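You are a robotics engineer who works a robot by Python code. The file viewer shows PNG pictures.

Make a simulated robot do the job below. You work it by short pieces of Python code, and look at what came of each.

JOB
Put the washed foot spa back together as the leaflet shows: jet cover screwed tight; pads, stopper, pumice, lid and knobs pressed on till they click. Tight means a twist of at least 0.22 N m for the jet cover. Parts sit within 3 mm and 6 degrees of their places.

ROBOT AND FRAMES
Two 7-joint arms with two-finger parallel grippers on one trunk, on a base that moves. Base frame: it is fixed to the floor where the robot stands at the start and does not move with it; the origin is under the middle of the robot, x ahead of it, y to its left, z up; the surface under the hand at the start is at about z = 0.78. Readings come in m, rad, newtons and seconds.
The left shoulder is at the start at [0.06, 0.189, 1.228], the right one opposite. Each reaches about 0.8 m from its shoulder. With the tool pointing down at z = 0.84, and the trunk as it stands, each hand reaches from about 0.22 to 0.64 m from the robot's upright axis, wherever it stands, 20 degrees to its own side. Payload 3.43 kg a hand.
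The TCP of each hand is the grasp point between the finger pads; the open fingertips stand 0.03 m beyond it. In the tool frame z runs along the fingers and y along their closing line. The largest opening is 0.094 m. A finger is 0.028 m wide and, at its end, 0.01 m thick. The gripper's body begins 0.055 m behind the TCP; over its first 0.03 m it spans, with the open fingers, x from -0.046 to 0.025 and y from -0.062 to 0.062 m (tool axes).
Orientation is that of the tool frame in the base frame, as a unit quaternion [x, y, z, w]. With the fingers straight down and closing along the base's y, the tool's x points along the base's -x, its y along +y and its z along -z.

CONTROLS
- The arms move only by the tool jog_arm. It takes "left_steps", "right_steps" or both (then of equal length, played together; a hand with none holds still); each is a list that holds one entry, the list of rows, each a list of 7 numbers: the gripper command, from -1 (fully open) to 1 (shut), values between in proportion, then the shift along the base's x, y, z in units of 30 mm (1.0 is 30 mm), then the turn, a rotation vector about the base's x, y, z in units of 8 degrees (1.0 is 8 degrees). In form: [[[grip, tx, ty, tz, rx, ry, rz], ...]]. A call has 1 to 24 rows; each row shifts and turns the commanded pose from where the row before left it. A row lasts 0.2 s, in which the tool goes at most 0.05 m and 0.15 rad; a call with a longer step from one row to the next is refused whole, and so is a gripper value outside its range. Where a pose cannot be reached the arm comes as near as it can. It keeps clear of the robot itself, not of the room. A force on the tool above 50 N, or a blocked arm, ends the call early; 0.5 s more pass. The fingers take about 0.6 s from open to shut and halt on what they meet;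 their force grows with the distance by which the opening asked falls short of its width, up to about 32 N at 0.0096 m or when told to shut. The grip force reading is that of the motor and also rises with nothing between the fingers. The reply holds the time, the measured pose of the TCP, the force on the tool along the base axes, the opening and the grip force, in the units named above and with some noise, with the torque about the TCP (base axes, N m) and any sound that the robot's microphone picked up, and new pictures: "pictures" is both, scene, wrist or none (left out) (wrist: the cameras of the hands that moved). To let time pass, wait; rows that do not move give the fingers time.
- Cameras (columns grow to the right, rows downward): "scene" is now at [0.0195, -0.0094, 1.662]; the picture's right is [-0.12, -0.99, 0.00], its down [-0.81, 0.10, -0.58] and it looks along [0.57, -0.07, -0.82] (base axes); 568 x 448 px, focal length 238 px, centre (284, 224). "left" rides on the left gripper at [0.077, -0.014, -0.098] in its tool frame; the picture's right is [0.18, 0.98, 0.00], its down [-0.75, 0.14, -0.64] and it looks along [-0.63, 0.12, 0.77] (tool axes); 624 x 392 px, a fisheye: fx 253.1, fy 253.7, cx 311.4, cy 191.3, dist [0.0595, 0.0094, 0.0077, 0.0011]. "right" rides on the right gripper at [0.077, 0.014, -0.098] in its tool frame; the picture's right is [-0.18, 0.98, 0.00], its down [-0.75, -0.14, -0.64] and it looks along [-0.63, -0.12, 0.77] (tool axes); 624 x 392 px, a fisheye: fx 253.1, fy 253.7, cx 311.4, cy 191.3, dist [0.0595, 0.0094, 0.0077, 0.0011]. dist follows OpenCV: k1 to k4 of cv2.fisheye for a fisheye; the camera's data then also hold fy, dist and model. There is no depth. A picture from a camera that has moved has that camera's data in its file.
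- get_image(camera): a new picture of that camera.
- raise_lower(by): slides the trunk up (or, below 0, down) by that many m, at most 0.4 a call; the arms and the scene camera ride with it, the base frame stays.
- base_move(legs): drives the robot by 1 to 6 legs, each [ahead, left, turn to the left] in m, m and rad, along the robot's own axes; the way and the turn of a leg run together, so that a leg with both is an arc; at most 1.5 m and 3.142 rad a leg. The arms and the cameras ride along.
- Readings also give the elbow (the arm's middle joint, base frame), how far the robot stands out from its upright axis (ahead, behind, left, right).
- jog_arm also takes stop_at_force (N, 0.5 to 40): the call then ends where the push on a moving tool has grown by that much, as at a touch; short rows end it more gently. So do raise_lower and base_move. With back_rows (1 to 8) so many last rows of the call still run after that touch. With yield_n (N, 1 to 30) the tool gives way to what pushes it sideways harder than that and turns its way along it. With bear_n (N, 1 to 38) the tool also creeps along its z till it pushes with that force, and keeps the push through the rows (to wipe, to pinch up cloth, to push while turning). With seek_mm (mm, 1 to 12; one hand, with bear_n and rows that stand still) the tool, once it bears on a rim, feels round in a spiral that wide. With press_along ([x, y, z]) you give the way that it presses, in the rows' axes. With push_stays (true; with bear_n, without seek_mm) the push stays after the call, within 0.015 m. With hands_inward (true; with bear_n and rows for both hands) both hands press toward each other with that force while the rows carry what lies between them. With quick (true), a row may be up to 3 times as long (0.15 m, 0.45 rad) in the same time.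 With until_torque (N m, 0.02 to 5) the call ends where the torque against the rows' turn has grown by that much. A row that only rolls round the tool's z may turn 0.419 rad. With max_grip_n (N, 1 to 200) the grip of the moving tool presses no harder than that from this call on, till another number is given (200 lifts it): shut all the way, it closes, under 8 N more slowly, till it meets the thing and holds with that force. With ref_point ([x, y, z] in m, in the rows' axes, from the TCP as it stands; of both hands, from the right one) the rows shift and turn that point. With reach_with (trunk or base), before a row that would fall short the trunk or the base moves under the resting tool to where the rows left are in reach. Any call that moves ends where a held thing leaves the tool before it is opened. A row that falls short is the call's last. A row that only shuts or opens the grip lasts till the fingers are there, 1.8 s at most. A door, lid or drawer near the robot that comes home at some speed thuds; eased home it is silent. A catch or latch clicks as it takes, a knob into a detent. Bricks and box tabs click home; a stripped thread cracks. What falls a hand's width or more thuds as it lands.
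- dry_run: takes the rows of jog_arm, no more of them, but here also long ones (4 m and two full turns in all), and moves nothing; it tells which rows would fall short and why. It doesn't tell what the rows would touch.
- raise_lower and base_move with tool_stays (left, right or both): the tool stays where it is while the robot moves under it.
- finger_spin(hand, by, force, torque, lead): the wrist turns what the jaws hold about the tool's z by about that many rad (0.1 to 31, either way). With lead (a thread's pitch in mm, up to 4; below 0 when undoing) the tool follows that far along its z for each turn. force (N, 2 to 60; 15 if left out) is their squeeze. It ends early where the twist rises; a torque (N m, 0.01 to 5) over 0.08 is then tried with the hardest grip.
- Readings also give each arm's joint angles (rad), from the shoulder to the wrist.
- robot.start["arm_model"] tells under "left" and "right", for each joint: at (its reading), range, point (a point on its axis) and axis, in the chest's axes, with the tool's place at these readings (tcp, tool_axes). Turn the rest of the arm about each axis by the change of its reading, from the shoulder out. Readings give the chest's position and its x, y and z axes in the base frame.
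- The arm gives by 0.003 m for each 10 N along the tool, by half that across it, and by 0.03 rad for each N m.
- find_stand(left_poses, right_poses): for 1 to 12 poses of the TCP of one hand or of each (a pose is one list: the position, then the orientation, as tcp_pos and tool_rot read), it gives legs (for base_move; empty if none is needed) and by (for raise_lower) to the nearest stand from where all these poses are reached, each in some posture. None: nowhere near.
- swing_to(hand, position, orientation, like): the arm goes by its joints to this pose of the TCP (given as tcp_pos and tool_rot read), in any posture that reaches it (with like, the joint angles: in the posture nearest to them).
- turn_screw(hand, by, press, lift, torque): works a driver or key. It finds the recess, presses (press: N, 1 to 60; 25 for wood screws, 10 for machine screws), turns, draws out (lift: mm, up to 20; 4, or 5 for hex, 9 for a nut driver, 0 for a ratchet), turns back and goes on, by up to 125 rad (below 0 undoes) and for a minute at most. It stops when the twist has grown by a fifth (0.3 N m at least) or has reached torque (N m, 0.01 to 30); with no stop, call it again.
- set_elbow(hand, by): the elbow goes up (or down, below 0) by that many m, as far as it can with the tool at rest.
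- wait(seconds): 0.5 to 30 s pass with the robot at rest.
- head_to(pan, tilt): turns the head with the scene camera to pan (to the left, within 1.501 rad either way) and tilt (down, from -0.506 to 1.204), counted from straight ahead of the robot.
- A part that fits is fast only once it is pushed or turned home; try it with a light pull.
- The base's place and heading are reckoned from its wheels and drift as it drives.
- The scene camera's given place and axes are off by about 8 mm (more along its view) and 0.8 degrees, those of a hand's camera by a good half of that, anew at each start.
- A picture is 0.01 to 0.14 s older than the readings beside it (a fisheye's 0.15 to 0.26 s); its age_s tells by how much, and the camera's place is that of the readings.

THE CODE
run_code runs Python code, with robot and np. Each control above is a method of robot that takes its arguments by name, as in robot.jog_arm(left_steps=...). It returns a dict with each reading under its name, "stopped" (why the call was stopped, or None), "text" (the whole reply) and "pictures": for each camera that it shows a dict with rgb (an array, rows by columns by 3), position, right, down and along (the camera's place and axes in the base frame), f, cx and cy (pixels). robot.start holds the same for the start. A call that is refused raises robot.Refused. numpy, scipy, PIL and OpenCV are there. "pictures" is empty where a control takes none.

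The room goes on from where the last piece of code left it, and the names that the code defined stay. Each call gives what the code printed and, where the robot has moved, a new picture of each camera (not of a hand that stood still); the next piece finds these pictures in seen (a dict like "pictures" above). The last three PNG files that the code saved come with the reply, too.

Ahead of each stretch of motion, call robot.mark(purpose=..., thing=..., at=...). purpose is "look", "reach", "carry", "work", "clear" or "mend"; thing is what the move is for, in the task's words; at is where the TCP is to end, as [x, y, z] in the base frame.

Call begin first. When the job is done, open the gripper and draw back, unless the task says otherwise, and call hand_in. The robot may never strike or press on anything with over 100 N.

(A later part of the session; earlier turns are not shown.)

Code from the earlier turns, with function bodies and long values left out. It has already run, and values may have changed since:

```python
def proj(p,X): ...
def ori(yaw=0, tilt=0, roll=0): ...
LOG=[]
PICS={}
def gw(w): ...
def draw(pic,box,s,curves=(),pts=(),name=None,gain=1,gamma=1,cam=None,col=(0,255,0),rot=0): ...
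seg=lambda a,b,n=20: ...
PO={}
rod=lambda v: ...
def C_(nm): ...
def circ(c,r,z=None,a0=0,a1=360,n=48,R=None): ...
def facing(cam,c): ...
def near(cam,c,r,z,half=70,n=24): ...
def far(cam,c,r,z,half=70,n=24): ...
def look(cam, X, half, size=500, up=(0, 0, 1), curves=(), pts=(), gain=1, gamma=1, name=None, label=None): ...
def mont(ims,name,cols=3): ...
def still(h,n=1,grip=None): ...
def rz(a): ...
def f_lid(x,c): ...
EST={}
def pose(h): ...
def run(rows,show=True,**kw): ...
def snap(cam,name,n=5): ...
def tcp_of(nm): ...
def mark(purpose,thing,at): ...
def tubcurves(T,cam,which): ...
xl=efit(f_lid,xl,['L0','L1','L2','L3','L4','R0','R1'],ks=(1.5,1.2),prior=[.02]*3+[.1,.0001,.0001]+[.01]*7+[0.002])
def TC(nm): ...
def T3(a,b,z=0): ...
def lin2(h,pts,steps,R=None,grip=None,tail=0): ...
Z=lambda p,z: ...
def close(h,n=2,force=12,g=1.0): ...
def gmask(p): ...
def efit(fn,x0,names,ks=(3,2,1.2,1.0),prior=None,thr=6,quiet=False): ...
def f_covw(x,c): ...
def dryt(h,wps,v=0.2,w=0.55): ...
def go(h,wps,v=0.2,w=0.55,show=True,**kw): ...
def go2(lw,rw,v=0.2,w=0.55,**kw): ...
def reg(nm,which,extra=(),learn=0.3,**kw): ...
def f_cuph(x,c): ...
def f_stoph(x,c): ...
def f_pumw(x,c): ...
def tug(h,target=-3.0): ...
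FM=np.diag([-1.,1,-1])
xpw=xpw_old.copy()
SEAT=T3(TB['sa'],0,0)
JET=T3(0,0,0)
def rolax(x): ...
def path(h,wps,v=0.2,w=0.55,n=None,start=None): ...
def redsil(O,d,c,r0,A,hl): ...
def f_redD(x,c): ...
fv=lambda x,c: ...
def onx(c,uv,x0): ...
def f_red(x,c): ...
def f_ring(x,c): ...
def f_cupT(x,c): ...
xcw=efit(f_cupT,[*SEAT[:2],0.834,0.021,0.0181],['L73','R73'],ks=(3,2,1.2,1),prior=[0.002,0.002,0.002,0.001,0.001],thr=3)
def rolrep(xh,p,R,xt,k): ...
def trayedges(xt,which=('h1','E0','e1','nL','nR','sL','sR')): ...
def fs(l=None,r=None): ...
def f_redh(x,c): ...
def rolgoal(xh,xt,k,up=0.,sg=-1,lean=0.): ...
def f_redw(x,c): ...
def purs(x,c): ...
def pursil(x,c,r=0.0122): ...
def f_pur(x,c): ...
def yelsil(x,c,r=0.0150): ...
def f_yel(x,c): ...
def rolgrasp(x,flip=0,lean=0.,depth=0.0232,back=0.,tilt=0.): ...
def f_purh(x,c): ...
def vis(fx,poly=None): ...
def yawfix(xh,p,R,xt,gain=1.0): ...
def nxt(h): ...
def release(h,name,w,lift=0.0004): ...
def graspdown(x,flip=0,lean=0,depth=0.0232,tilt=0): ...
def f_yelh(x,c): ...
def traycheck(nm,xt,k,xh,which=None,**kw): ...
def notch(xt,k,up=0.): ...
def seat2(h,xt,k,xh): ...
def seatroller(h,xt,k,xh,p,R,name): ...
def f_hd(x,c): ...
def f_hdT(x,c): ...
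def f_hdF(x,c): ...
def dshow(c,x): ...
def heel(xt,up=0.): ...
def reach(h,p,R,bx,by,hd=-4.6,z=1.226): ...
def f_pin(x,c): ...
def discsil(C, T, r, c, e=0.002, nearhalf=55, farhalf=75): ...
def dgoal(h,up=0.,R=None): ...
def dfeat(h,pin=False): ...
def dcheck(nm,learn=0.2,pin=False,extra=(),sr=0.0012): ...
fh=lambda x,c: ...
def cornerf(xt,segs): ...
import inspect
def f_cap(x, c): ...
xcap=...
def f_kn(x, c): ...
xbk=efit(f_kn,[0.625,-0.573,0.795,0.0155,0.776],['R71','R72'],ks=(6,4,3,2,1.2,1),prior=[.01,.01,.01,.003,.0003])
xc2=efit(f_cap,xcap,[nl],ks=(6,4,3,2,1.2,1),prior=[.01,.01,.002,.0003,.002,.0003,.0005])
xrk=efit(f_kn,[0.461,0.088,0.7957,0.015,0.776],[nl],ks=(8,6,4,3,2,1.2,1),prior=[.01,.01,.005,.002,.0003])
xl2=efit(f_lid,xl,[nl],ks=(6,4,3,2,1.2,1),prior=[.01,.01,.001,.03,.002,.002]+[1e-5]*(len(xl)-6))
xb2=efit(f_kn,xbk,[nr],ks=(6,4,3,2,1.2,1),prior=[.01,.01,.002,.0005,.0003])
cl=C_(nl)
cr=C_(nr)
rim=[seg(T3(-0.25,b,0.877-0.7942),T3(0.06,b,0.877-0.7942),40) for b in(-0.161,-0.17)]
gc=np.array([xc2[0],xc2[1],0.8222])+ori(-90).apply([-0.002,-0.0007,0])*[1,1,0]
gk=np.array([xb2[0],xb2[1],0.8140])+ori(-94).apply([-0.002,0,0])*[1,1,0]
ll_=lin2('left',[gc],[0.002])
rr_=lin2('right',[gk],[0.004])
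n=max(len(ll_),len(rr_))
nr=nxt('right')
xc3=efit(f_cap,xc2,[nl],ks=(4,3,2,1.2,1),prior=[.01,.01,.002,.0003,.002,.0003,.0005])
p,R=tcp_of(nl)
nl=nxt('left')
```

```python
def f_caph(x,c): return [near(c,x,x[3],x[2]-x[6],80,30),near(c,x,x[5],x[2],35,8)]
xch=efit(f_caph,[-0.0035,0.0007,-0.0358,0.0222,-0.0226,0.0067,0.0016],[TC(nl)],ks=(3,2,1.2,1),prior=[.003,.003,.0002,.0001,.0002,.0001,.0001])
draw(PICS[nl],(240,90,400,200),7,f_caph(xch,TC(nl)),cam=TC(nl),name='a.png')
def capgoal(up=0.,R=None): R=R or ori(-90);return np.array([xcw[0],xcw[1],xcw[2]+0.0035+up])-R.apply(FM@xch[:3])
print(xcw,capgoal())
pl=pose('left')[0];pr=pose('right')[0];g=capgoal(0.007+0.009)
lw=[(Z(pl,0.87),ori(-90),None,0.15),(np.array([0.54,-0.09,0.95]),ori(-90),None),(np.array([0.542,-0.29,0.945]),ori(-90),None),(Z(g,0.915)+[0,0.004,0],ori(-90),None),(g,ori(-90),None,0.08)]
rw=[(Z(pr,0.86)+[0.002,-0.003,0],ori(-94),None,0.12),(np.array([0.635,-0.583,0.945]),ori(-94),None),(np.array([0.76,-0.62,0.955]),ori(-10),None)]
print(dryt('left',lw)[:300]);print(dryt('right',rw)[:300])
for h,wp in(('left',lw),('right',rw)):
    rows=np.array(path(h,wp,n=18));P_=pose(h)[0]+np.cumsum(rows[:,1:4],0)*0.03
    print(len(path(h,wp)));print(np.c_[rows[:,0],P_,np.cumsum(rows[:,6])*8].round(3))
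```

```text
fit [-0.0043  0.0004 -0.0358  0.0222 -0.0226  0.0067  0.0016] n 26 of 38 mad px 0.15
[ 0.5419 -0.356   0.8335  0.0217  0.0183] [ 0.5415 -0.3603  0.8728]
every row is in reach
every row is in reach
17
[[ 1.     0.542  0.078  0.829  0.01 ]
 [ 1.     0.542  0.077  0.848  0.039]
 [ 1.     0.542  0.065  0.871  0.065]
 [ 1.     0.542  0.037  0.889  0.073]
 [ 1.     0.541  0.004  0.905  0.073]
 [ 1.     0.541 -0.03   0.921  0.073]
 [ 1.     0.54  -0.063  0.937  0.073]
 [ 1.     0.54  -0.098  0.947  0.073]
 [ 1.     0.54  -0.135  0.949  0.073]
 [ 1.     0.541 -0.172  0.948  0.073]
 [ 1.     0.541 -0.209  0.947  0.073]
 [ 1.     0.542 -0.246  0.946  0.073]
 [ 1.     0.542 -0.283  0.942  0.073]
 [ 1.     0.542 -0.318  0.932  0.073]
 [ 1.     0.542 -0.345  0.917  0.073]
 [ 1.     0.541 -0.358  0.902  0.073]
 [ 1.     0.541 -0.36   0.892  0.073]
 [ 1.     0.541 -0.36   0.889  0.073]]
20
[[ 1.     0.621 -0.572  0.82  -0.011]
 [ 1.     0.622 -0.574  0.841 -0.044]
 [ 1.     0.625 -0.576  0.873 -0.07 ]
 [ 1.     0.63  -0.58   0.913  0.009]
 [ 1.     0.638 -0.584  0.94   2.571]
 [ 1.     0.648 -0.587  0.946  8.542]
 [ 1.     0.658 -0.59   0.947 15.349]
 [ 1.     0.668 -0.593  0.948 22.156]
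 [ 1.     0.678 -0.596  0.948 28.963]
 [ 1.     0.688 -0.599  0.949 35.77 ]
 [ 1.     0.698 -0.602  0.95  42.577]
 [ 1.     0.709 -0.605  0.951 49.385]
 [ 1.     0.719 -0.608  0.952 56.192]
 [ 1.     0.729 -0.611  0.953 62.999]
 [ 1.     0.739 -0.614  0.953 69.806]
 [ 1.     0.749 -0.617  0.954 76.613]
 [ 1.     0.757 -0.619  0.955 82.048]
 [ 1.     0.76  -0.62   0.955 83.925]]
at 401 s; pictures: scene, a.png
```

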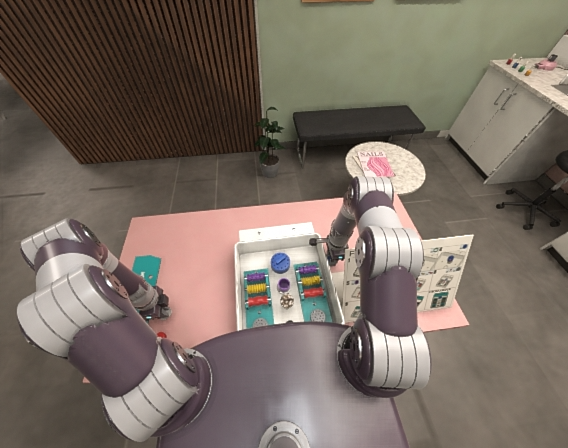

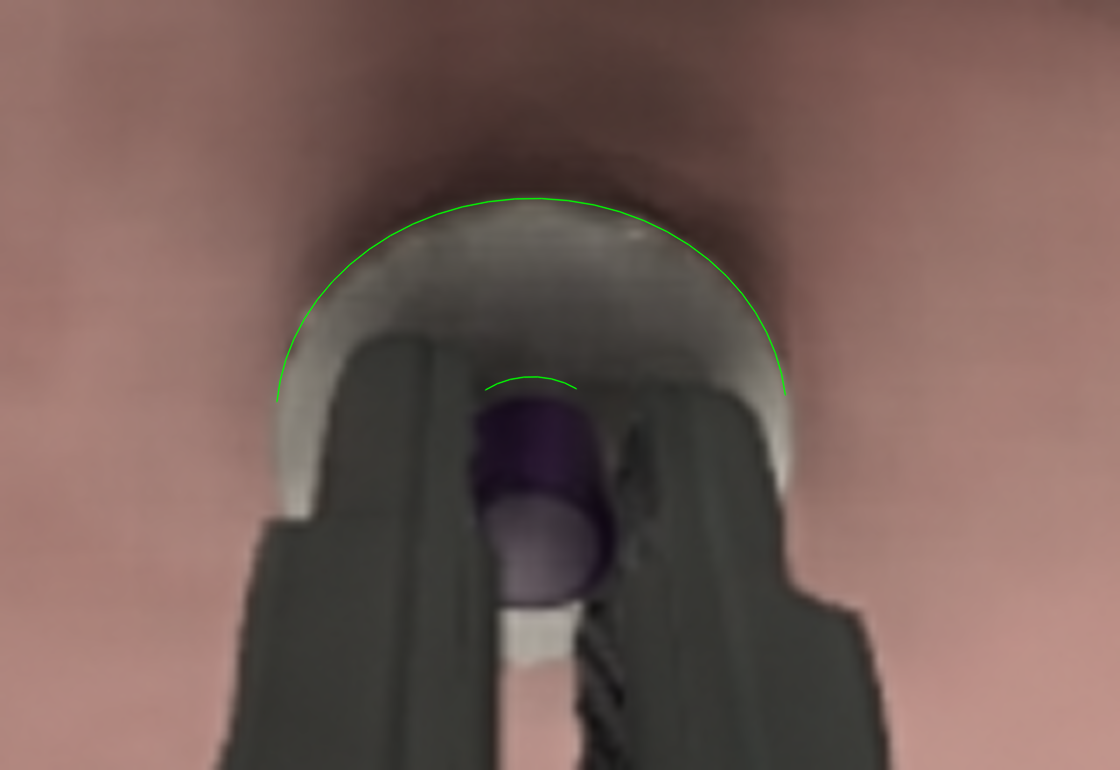

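```python
xch[:2]=[-0.0033,0.0005];g=capgoal(0.007+0.009)
lw[-2]=(Z(g,0.915)+[0,0.004,0],ori(-90),None);lw[-1]=(g,ori(-90),None,0.08)
mark('carry','white cap onto the cup',capgoal())
r=go2(lw,rw)
nl=nxt('left');nr=nxt('right');snap('scene','S130');print(nl,nr)
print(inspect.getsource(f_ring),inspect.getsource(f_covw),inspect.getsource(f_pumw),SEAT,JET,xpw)
```

```text
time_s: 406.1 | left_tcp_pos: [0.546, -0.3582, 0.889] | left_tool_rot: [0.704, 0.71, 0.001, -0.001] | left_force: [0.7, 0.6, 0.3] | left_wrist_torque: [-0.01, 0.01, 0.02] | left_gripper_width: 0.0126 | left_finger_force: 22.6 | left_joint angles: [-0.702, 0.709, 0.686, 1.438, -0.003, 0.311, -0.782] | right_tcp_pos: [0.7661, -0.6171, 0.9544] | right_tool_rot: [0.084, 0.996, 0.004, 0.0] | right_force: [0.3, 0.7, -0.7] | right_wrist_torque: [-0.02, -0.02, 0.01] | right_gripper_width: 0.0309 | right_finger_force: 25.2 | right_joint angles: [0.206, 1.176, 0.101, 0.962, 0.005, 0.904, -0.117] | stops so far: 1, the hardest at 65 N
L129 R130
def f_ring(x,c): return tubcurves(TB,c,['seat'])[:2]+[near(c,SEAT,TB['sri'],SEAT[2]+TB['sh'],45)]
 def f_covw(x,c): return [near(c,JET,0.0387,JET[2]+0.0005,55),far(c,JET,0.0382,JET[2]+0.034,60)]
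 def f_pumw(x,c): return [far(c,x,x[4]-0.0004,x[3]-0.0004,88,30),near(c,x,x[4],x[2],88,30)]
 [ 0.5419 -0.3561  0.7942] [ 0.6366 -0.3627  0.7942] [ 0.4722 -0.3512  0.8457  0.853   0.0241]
at 406 s; pictures: scene, right, left
```

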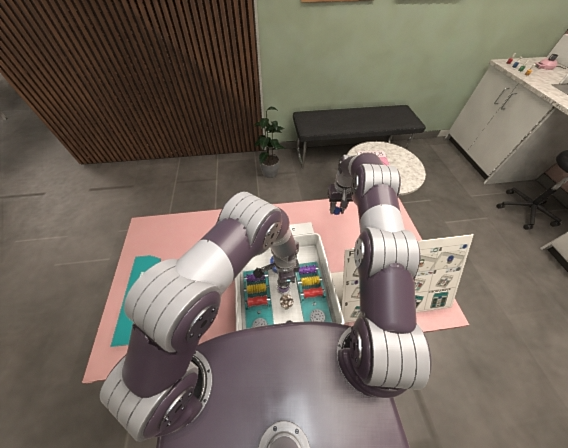

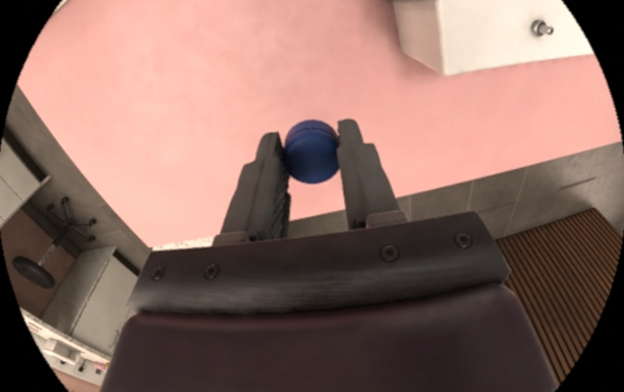

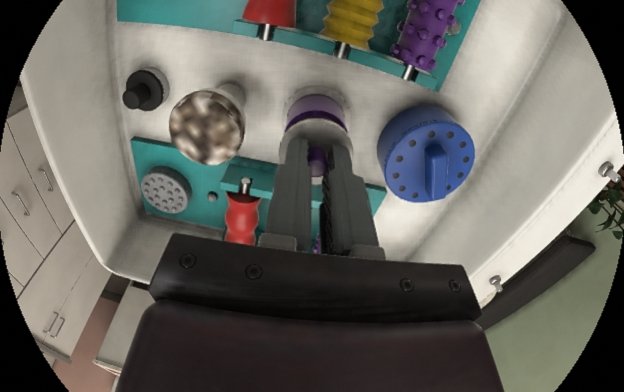

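```python
def f_cupN(x,c): return [near(c,x,x[3],x[2],50,20),near(c,x,x[4],x[2],40,16)]
PO.pop(nl,None)
p,R=reg(nl,[],extra=[(f_ring,None),(f_covw,None),(f_pumw,xpw),(f_cupN,xcw)],learn=0,ks=(4,3,2,1.2,1))
c=C_(nl)
xcu=efit(f_cupN,xcw,[nl],ks=(2,1.2,1),prior=[.002,.002,.0002,.0001,.0001]);print(xcw)
def f_caph(x,c): return [near(c,x,x[3],x[2]-x[6],60,30),circ(x,x[3],x[2]-0.0005,facing(c,x)+65,facing(c,x)+92,8),circ(x,x[3],x[2]-0.0005,facing(c,x)-92,facing(c,x)-65,8),near(c,x,x[5],x[2],35,8),far(c,x,x[3],x[2],6,5),far(c,x,x[5]-0.0003,x[4],25,6)]
xch[6]=0.0033
xch=efit(f_caph,xch,[TC(nl)],ks=(2,1.2,1),prior=[.003,.003,.0003,.0002,.0003,.0001,.0007],thr=4)
i1=draw(PICS[nl],(240,75,400,195),6,f_caph(xch,TC(nl)),cam=TC(nl));i2=draw(PICS[nl],(240,75,400,195),6,f_cupN(xcu,c)+f_ring(0,c),cam=c)
mont([i1,i2],'a.png',2)
print('cap disc top rel cup top',((p+R.apply(FM@xch[:3])-xcu[:3])*1000).round(1))
```

```text
L129 n 185 / 216 mad 0.26 tcp [ 0.5405 -0.3585  0.8896] po mm,mrad [-2.6  0.3  0.1  0.2 -4.4  0.3]
fit [ 0.5417 -0.3562  0.8335  0.0217  0.0183] n 23 of 36 mad px 0.12
[ 0.5419 -0.356   0.8335  0.0217  0.0183]
fit [-0.003   0.0009 -0.0358  0.0225 -0.0224  0.0067  0.0043] n 50 of 65 mad px 0.19
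cap disc top rel cup top [-0.   0.8 20.3]
at 406 s; pictures: a.png
```

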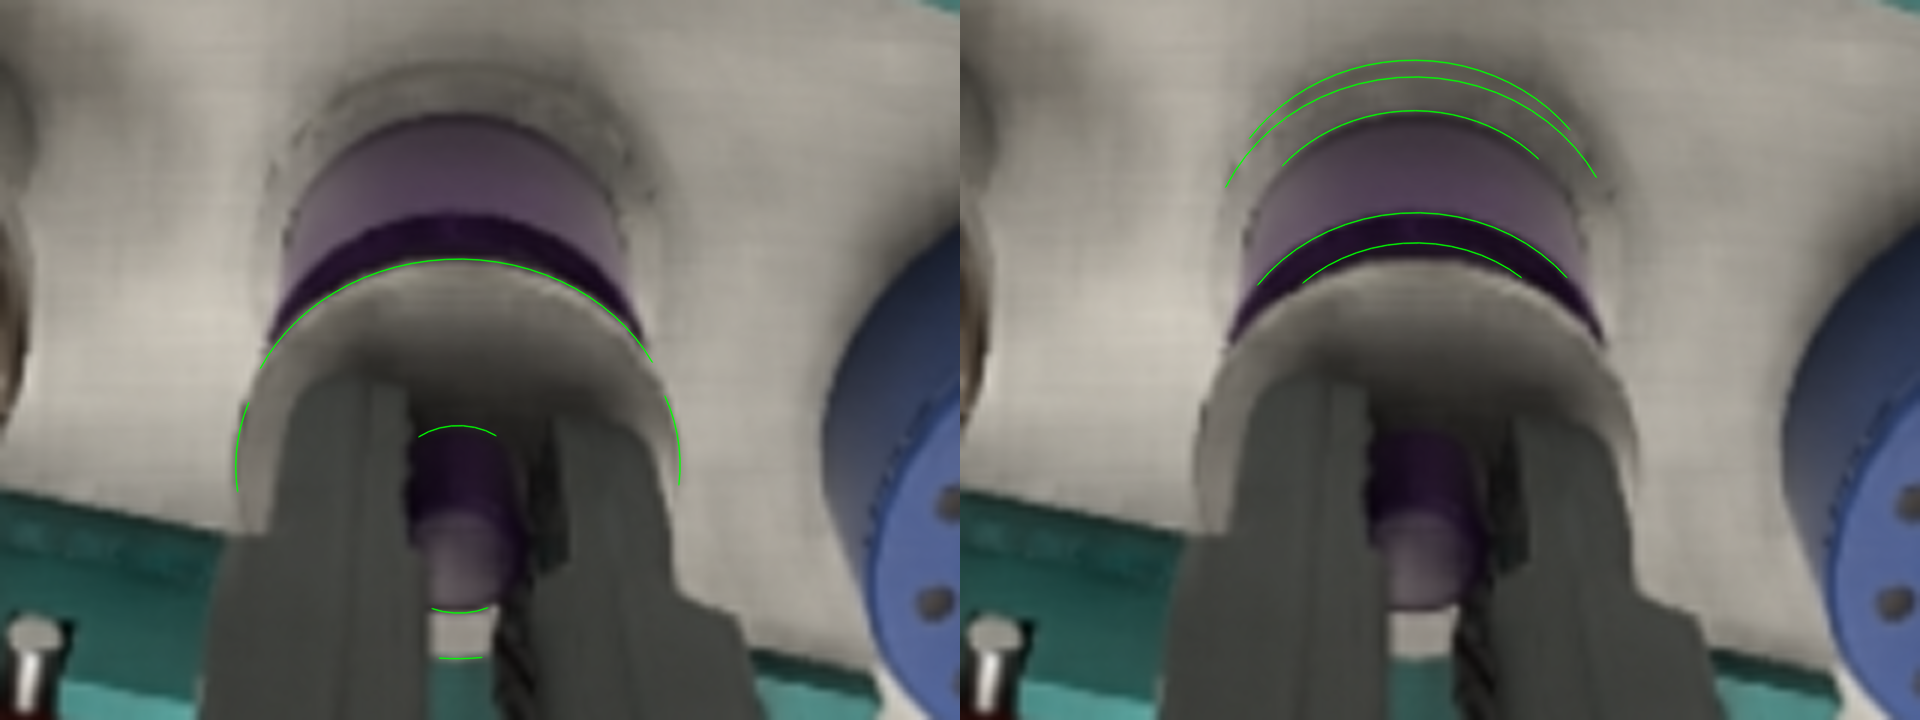

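```python
h='left';p=pose(h)[0];g=capgoal(0.0005)+[-0.0001,-0.0001,0];print(p,g)
r=run({h:lin2(h,[Z(g,p[2]-0.007),Z(g,g[2]-0.002)],[0.0035,0.002],tail=2)},stop_at_force=7)
nl=nxt('left');p,R=reg(nl,[],extra=[(f_ring,None),(f_covw,None),(f_pumw,xpw)],learn=0,ks=(4,3,2,1.2,1))
xch2=efit(f_caph,xch,[TC(nl)],ks=(2,1.2,1),prior=[.003,.003,.001,.0001,.001,.0001,.0001],thr=4)
print('cap disc top rel cup top',((p+R.apply(FM@xch2[:3])-xcw[:3])*1000).round(1))
```

```text
[ 0.5405 -0.3585  0.8896] [ 0.5409 -0.359   0.8733]
time_s: 408.4 | left_tcp_pos: [0.5448, -0.3577, 0.8752] | left_tool_rot: [0.704, 0.71, 0.001, -0.001] | left_force: [0.1, 0.0, 1.0] | left_wrist_torque: [-0.02, -0.01, 0.01] | left_gripper_width: 0.0126 | left_finger_force: 22.8 | left_joint angles: [-0.703, 0.75, 0.689, 1.41, -0.003, 0.293, -0.78] | stops so far: 1, the hardest at 65 N | stopped in row 9 (left hand): the force on the tool changed by as much as was asked; the commanded pose now lies on the row's line, as far along as the tool got
STOPPED stopped in row 9 (left hand): the force on the tool changed by as much as was asked; the commanded pose now lies on the row's line, as far along as the tool got
L131 n 164 / 180 mad 0.2 tcp [ 0.54   -0.3591  0.8755] po mm,mrad [-2.3 -0.1  0.2  0.2 -8.4  1.3]
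fit [-0.003   0.0008 -0.0355  0.0226 -0.0221  0.0066  0.0043] n 50 of 65 mad px 0.16
cap disc top rel cup top [-0.8 -0.   6.5]
at 408 s; pictures: scene, left
```

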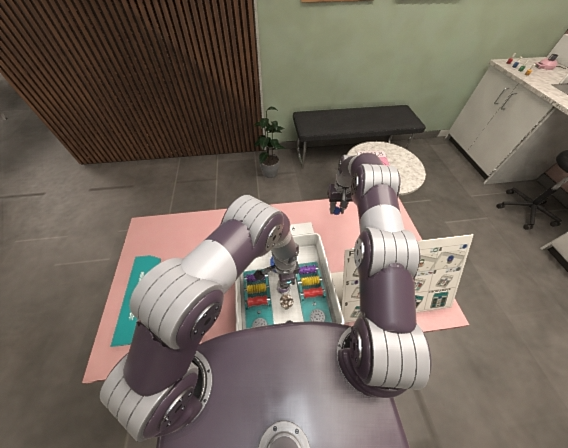

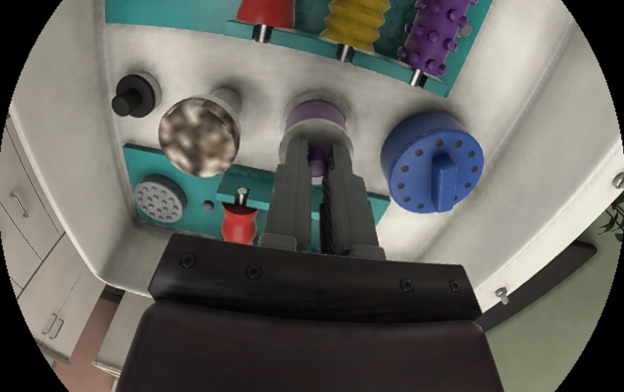

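```python
c=C_(nl)
i1=draw(PICS[nl],(240,75,400,195),6,f_caph(xch2,TC(nl)),cam=TC(nl));i2=draw(PICS[nl],(240,75,400,195),6,[circ(xcw,xcw[3],xcw[2])]+f_ring(0,c),cam=c)
snap('scene','S131',8)
mont([i1,i2],'a.png',2)
look(C_('S131'),xcw[:3],0.08,600,name='b.png');print(LOG[-1][:1500])
```

```text
Traceback (most recent call last):
  File "code219", line 5, in <module>
    look(C_('S131'),xcw[:3],0.08,600,name='b.png');print(LOG[-1][:1500])
                                                         ~~~~~~~^^^^^^^
KeyError: slice(None, 1500, None)
at 408 s; pictures: a.png, b.png
```

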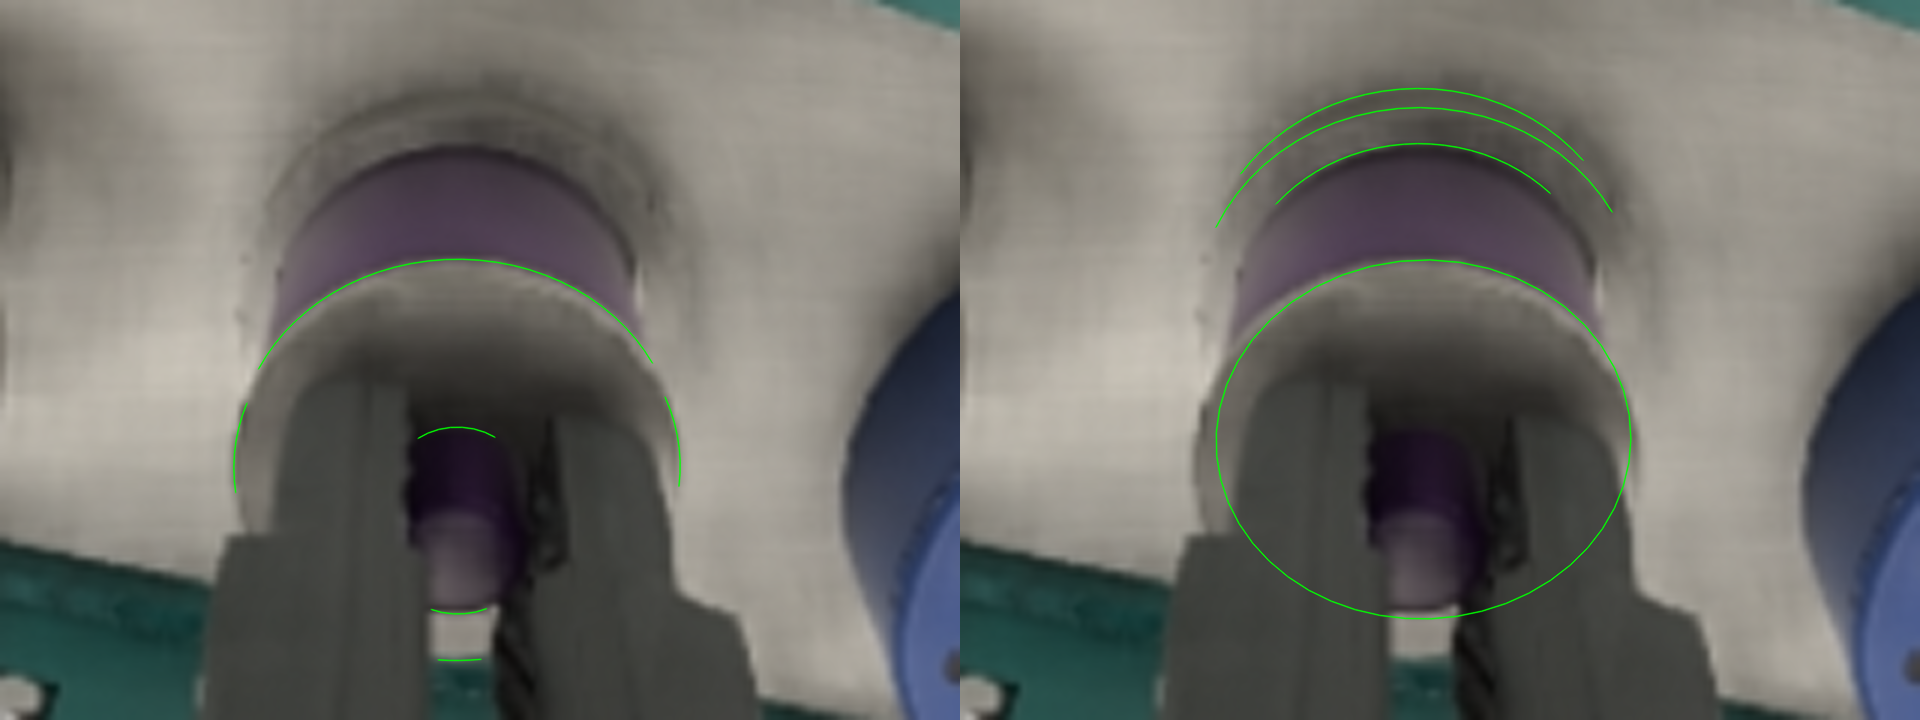

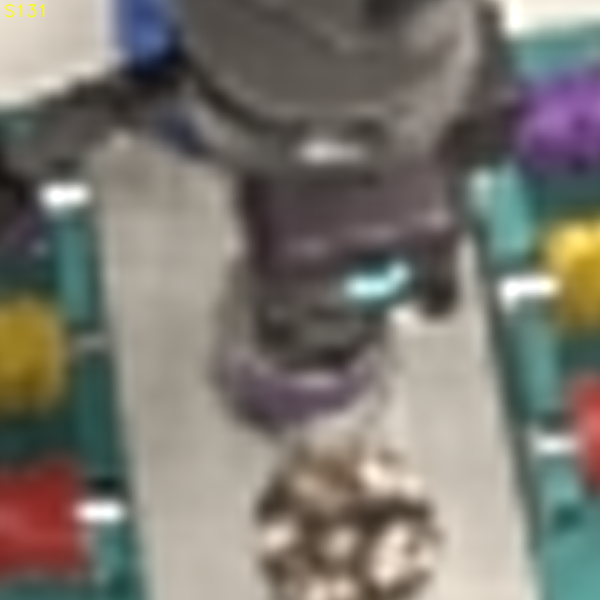

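```python
h='left';p=pose(h)[0]
mark('work','white cap onto the cup',Z(p,p[2]-0.002))
r=run({h:lin2(h,[p+[0.0005,0,-0.0048]],[0.0013],tail=3)},stop_at_force=16)
nl=nxt('left');p,R=reg(nl,[],extra=[(f_ring,None),(f_covw,None),(f_pumw,xpw)],learn=0,ks=(4,3,2,1.2,1))
xch2=efit(f_caph,xch,[TC(nl)],ks=(2,1.2,1),prior=[.003,.003,.001,.0001,.001,.0001,.0001],thr=4)
print('cap disc top rel cup top',((p+R.apply(FM@xch2[:3])-xcw[:3])*1000).round(1))
```

```text
time_s: 409.9 | left_tcp_pos: [0.5459, -0.3576, 0.8749] | left_tool_rot: [0.704, 0.711, 0.002, -0.002] | left_force: [-1.1, 0.9, 10.0] | left_mean force: [-0.75, 1.42, 11.57] | left_wrist_torque: [0.08, 0.05, -0.03] | left_gripper_width: 0.0126 | left_finger_force: 23.1 | left_joint angles: [-0.703, 0.759, 0.686, 1.401, -0.007, 0.298, -0.775] | heard: snap | stops so far: 1, the hardest at 65 N
L132 n 166 / 180 mad 0.2 tcp [ 0.5401 -0.3594  0.8742] po mm,mrad [-2.  -0.3 -0.3  0.1 -8.4  0.2]
fit [-0.003   0.0009 -0.0355  0.0226 -0.0222  0.0066  0.0043] n 49 of 65 mad px 0.19
cap disc top rel cup top [-0.6 -0.3  5.2]
at 410 s; pictures: scene
```

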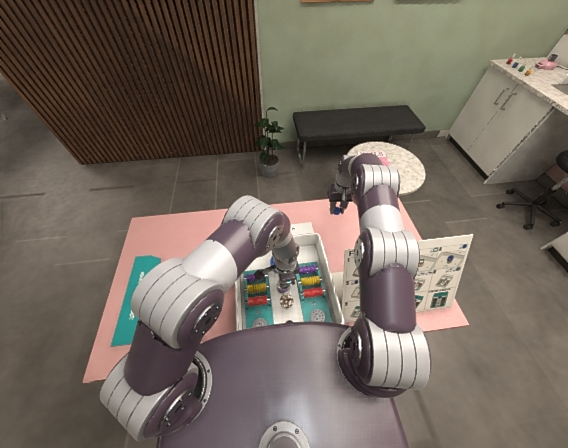

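```python
r=tug('left',-0.3)
mark('clear','white cap',Z(pose('left')[0],0.94))
r=run({'left':still('left',3,gw(0.034))})
Rl_=rz(xl[3])@rod([xl[4],xl[5],0]);hc=xl[:3]+Rl_@[-0.04,0,0.008]
good=[]
for n in PICS:
    c=C_(n);uv=proj(c,hc[None])[0];d=np.linalg.norm(hc-c['position'])
    if n[0]=='L' and d<0.32 and 30<uv[0]<594 and 10<uv[1]<380 and (hc-c['position'])@c['_C'][:,2]>0.3*d and not gmask(PICS[n])[int(uv[1]),int(uv[0])]: good.append((n,round(d,3)))
print(good)
good.sort(key=lambda t:t[1])
mont([look(C_(n),hc,0.06,400,label=n) for n,d in good[:12]],'a.png',4)
```

```text
time_s: 411.2 | left_tcp_pos: [0.5456, -0.3571, 0.8741] | left_tool_rot: [0.704, 0.71, 0.001, -0.001] | left_force: [-0.3, 0.1, -0.8] | left_mean force: [-0.13, 0.36, -0.11] | left_wrist_torque: [0.0, -0.01, -0.01] | left_gripper_width: 0.0126 | left_finger_force: 22.6 | left_joint angles: [-0.702, 0.752, 0.689, 1.408, -0.003, 0.291, -0.78] | stops so far: 1, the hardest at 65 N
time_s: 412.2 | left_tcp_pos: [0.5457, -0.3569, 0.8744] | left_tool_rot: [0.701, 0.713, 0.0, -0.003] | left_force: [-0.3, -0.5, -0.5] | left_mean force: [0.13, -0.05, -0.18] | left_wrist_torque: [0.01, -0.02, 0.0] | left_gripper_width: 0.0337 | left_finger_force: 0.2 | left_joint angles: [-0.702, 0.754, 0.689, 1.408, -0.003, 0.295, -0.771] | stops so far: 1, the hardest at 65 N
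[('L3', np.float64(0.295)), ('L5', np.float64(0.291)), ('L6', np.float64(0.284)), ('L7', np.float64(0.284)), ('L51', np.float64(0.307)), ('L57', np.float64(0.306)), ('L70', np.float64(0.307)), ('L91', np.float64(0.227)), ('L92', np.float64(0.201)), ('L124', np.float64(0.178)), ('L126', np.float64(0.17)), ('L128', np.float64(0.17))]
at 412 s; pictures: scene, left, a.png
```

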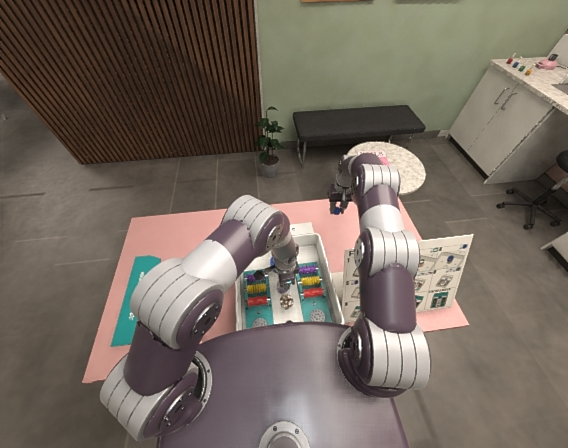

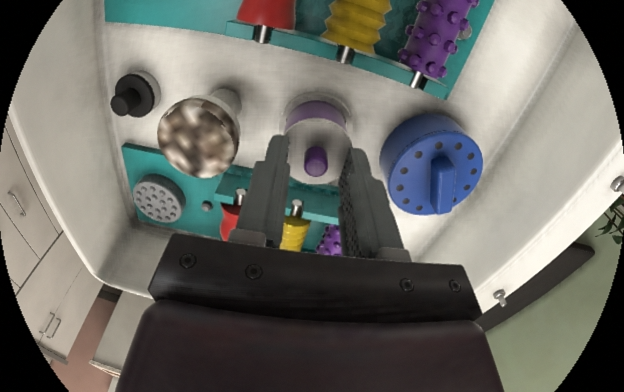

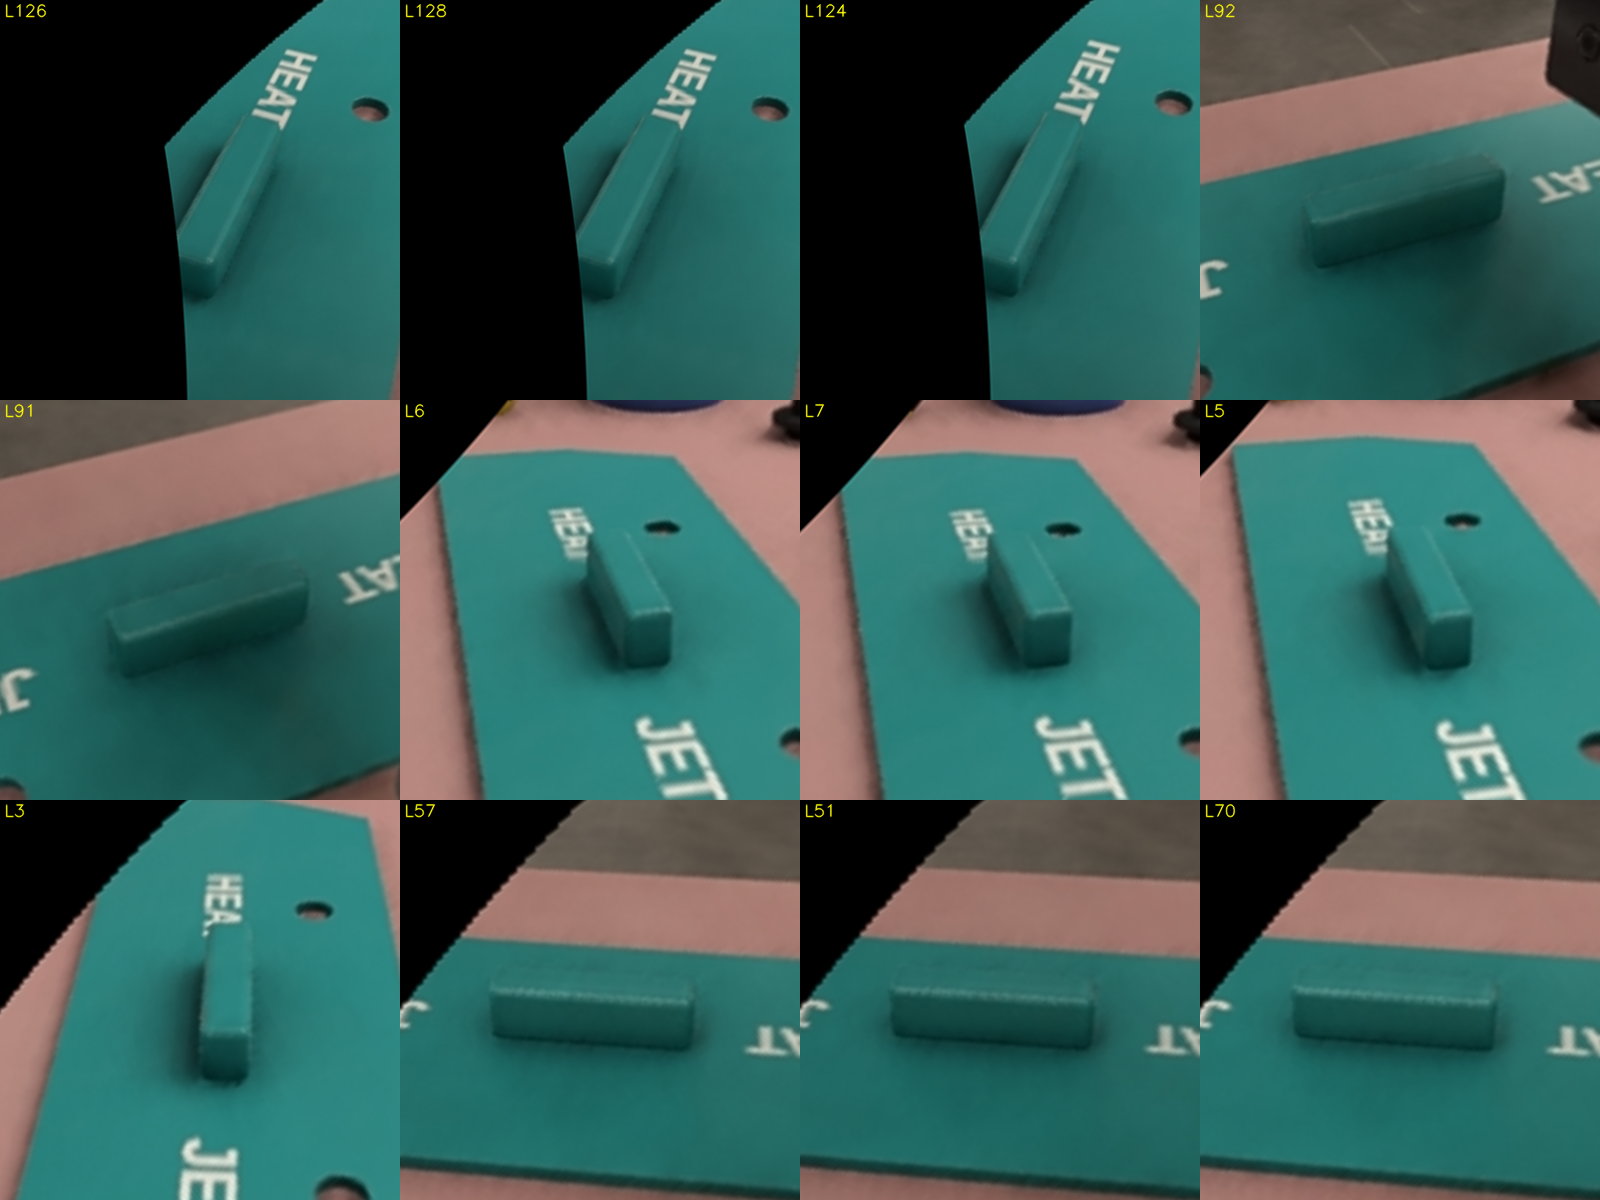

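```python
def ribwire(x,rb):
    R=rz(x[3])@rod([x[4],x[5],0]);u,v,hw,hl,hh=rb;out=[]
    P_=[(u-hw,v-hl),(u+hw,v-hl),(u+hw,v+hl),(u-hw,v+hl)]
    for z in(0,hh): out+=[seg([*P_[i],z],[*P_[(i+1)%4],z],10) for i in range(4)]
    out+=[seg([*p_,0],[*p_,hh],4) for p_ in P_]
    return [X@R.T+x[:3] for X in out]
rb=[-0.0335,0,0.0067,0.030,0.018]
mont([look(C_(n),hc,0.05,500,label=n,curves=ribwire(xl2 if n in('L124',) else xl,rb)) for n in['L124','L92','L6','L3','L57','L91']],'a.png',3)
Rg=ori(np.degrees(xl2[3])+90);hc2=xl2[:3]+rz(xl2[3])@[rb[0],0,0]
gl=Z(hc2,0.825)+Rg.apply([-0.002,-0.0007,0])*[1,1,0];print(gl,np.degrees(xl2[3])+90)
pl=pose('left')[0]
lw=[(Z(pl,0.90),ori(-90),None,0.12),(np.array([0.545,-0.335,0.94]),ori(-90),None),(np.array([0.57,-0.13,0.94]),ori(-55),gw(0.04)),(Z(gl,0.88)+[-0.003,-0.015,0],Rg,None),(gl,Rg,None,0.1)]
print(dryt('left',lw)[:300],len(path('left',lw)))
```

```text
[0.6369 0.1859 0.825 ] -5.69298830555995
every row is in reach 21
at 412 s; pictures: scene, a.png
```

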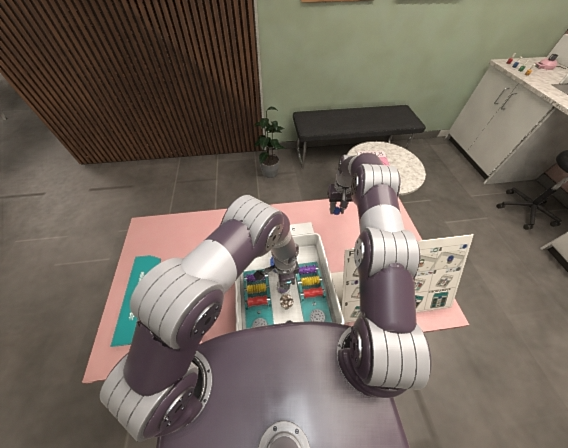

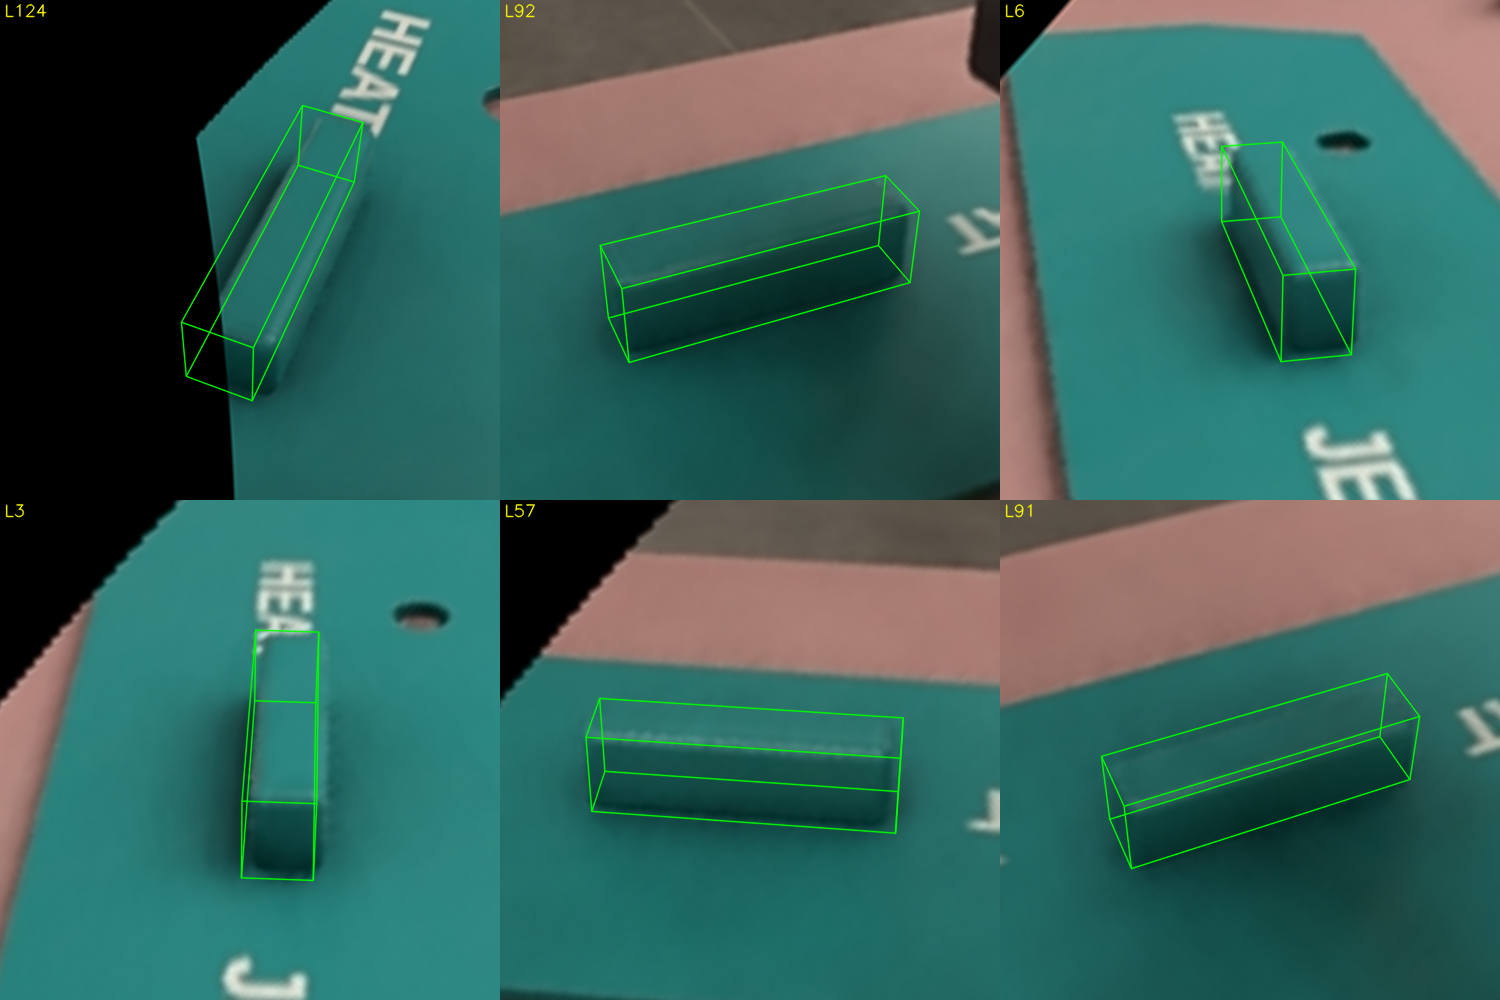

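```python
rb=[-0.032,0,0.006,0.029,0.017];hc2=xl2[:3]+rz(xl2[3])@[rb[0],0,0]
gl=Z(hc2,0.825)+Rg.apply([-0.002,-0.0007,0])*[1,1,0]
lw[-2]=(Z(gl,0.88)+[-0.003,-0.015,0],Rg,None);lw[-1]=(gl,Rg,None,0.1)
mark('reach','lid (teal)',Z(gl,0.817))
r=go('left',lw)
nl=nxt('left');print(nl,tcp_of(nl)[0])
xl3=efit(f_lid,xl2,[nl],ks=(6,4,3,2,1.2,1),prior=[.01,.01,.002,.03,.005,.005]+[1e-5]*(len(xl)-6))
c=C_(nl);draw(PICS[nl],(0,0,624,300),2.5,f_lid(xl3,c)+ribwire(xl3,rb),cam=c,name='a.png');print(np.degrees(xl3[3:6]))
```

```text
time_s: 417.4 | left_tcp_pos: [0.635, 0.1859, 0.8247] | left_tool_rot: [0.047, 0.999, 0.004, 0.0] | left_force: [0.8, 0.8, 0.3] | left_wrist_torque: [0.0, 0.02, 0.04] | left_gripper_width: 0.0399 | left_finger_force: 0.1 | left_joint angles: [0.723, 1.103, 0.515, 1.052, -0.012, 0.461, -0.73] | stops so far: 1, the hardest at 65 N
L133 [0.6369 0.1833 0.8257]
fit [ 0.6295  0.1538  0.7809 -1.6716 -0.0006  0.0082  0.0697  0.0267 -0.0796 -0.0203  0.1684  0.1486  0.0066  0.0032] n 35 of 160 mad px 0.12
[-95.7772  -0.0371   0.4685]
at 417 s; pictures: scene, left, a.png
```

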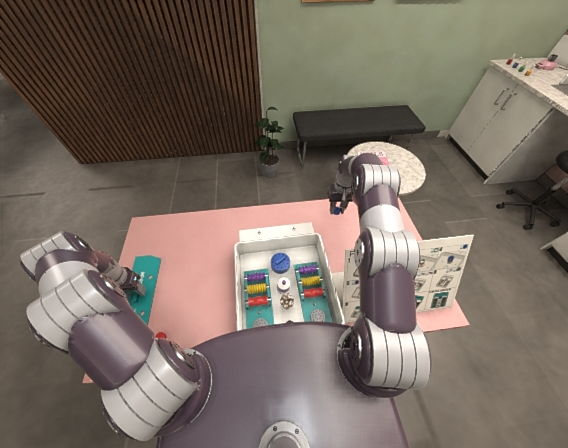

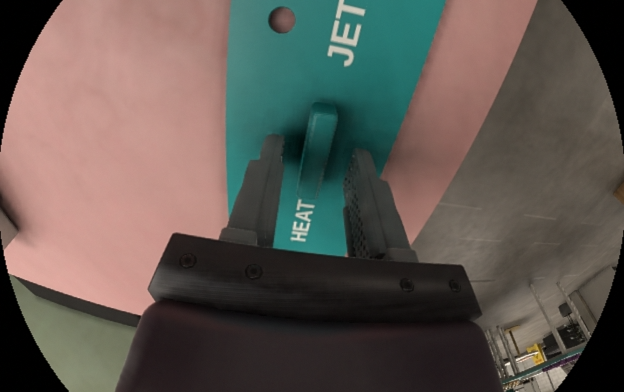

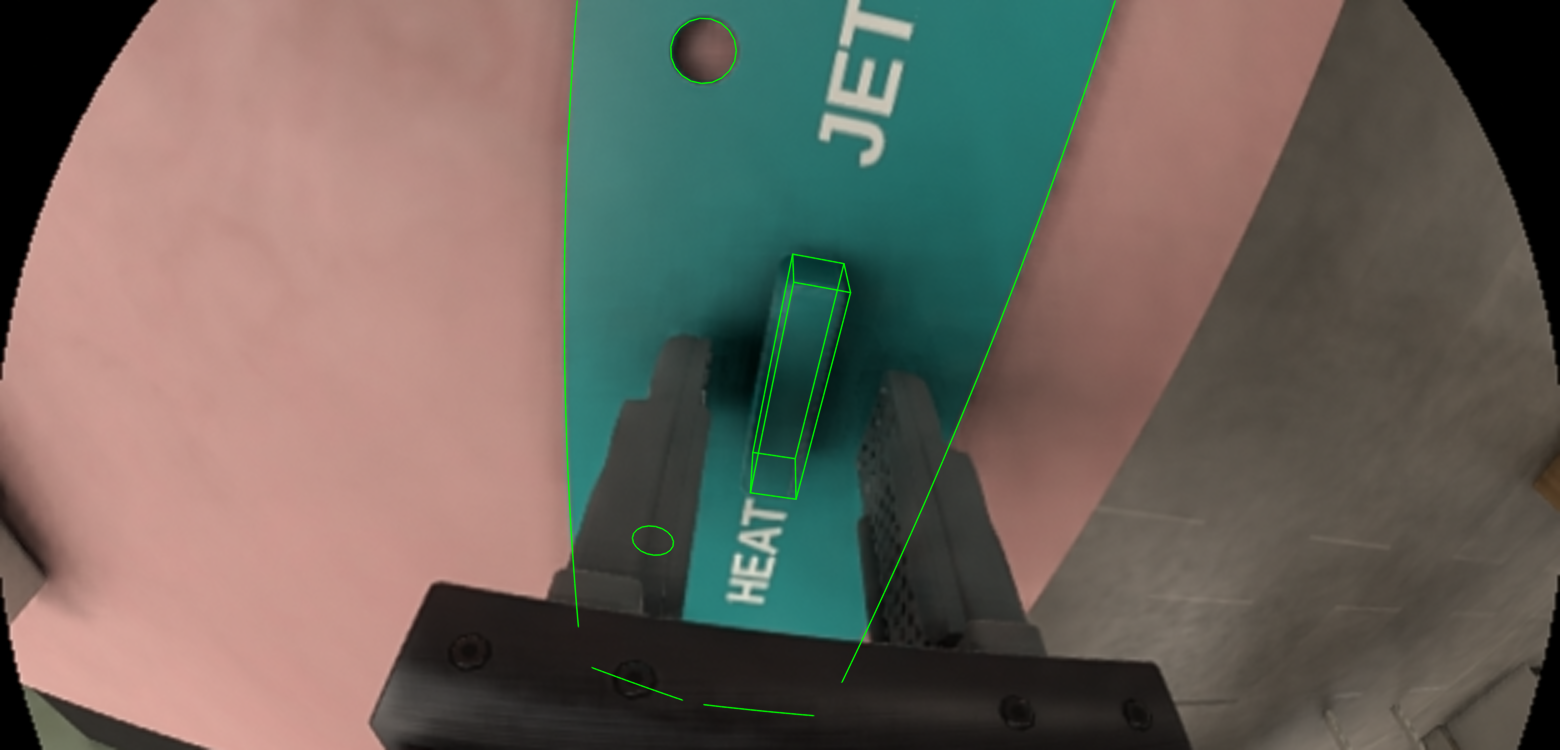

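```python
h='left';EST[h]=tcp_of(nl);rb[0]=-0.0305;Rg=ori(np.degrees(xl3[3])+90);hc2=xl3[:3]+rz(xl3[3])@[rb[0],0,0]
gl=Z(hc2,0.8168)+Rg.apply([-0.002,-0.0007,0])*[1,1,0];print(pose(h)[0],gl)
r=run({h:lin2(h,[gl],[0.0032],R=Rg)},stop_at_force=7)
if not r['stopped']:
    r=close(h,2,200)
nl=nxt('left');print(nl,tcp_of(nl)[0])
```

```text
[0.6369 0.1833 0.8257] [0.6345 0.1833 0.8168]
time_s: 418.4 | left_tcp_pos: [0.6328, 0.1854, 0.8168] | left_tool_rot: [0.047, 0.999, 0.0, -0.001] | left_force: [-0.7, 0.6, -0.7] | left_wrist_torque: [-0.04, -0.01, 0.03] | left_gripper_width: 0.0399 | left_finger_force: 0.1 | left_joint angles: [0.728, 1.131, 0.511, 1.035, 0.0, 0.464, -0.747] | stops so far: 1, the hardest at 65 N
time_s: 419.6 | left_tcp_pos: [0.6327, 0.1859, 0.8172] | left_tool_rot: [0.047, 0.999, -0.001, -0.002] | left_force: [0.5, -0.4, 0.8] | left_mean force: [-0.06, -0.11, 0.12] | left_wrist_torque: [-0.07, 0.37, 0.0] | left_gripper_width: 0.0132 | left_finger_force: 32.0 | left_joint angles: [0.728, 1.133, 0.51, 1.033, 0.0, 0.468, -0.747] | stops so far: 1, the hardest at 65 N
L134 [0.6347 0.1834 0.8172]
at 420 s; pictures: scene, left
```

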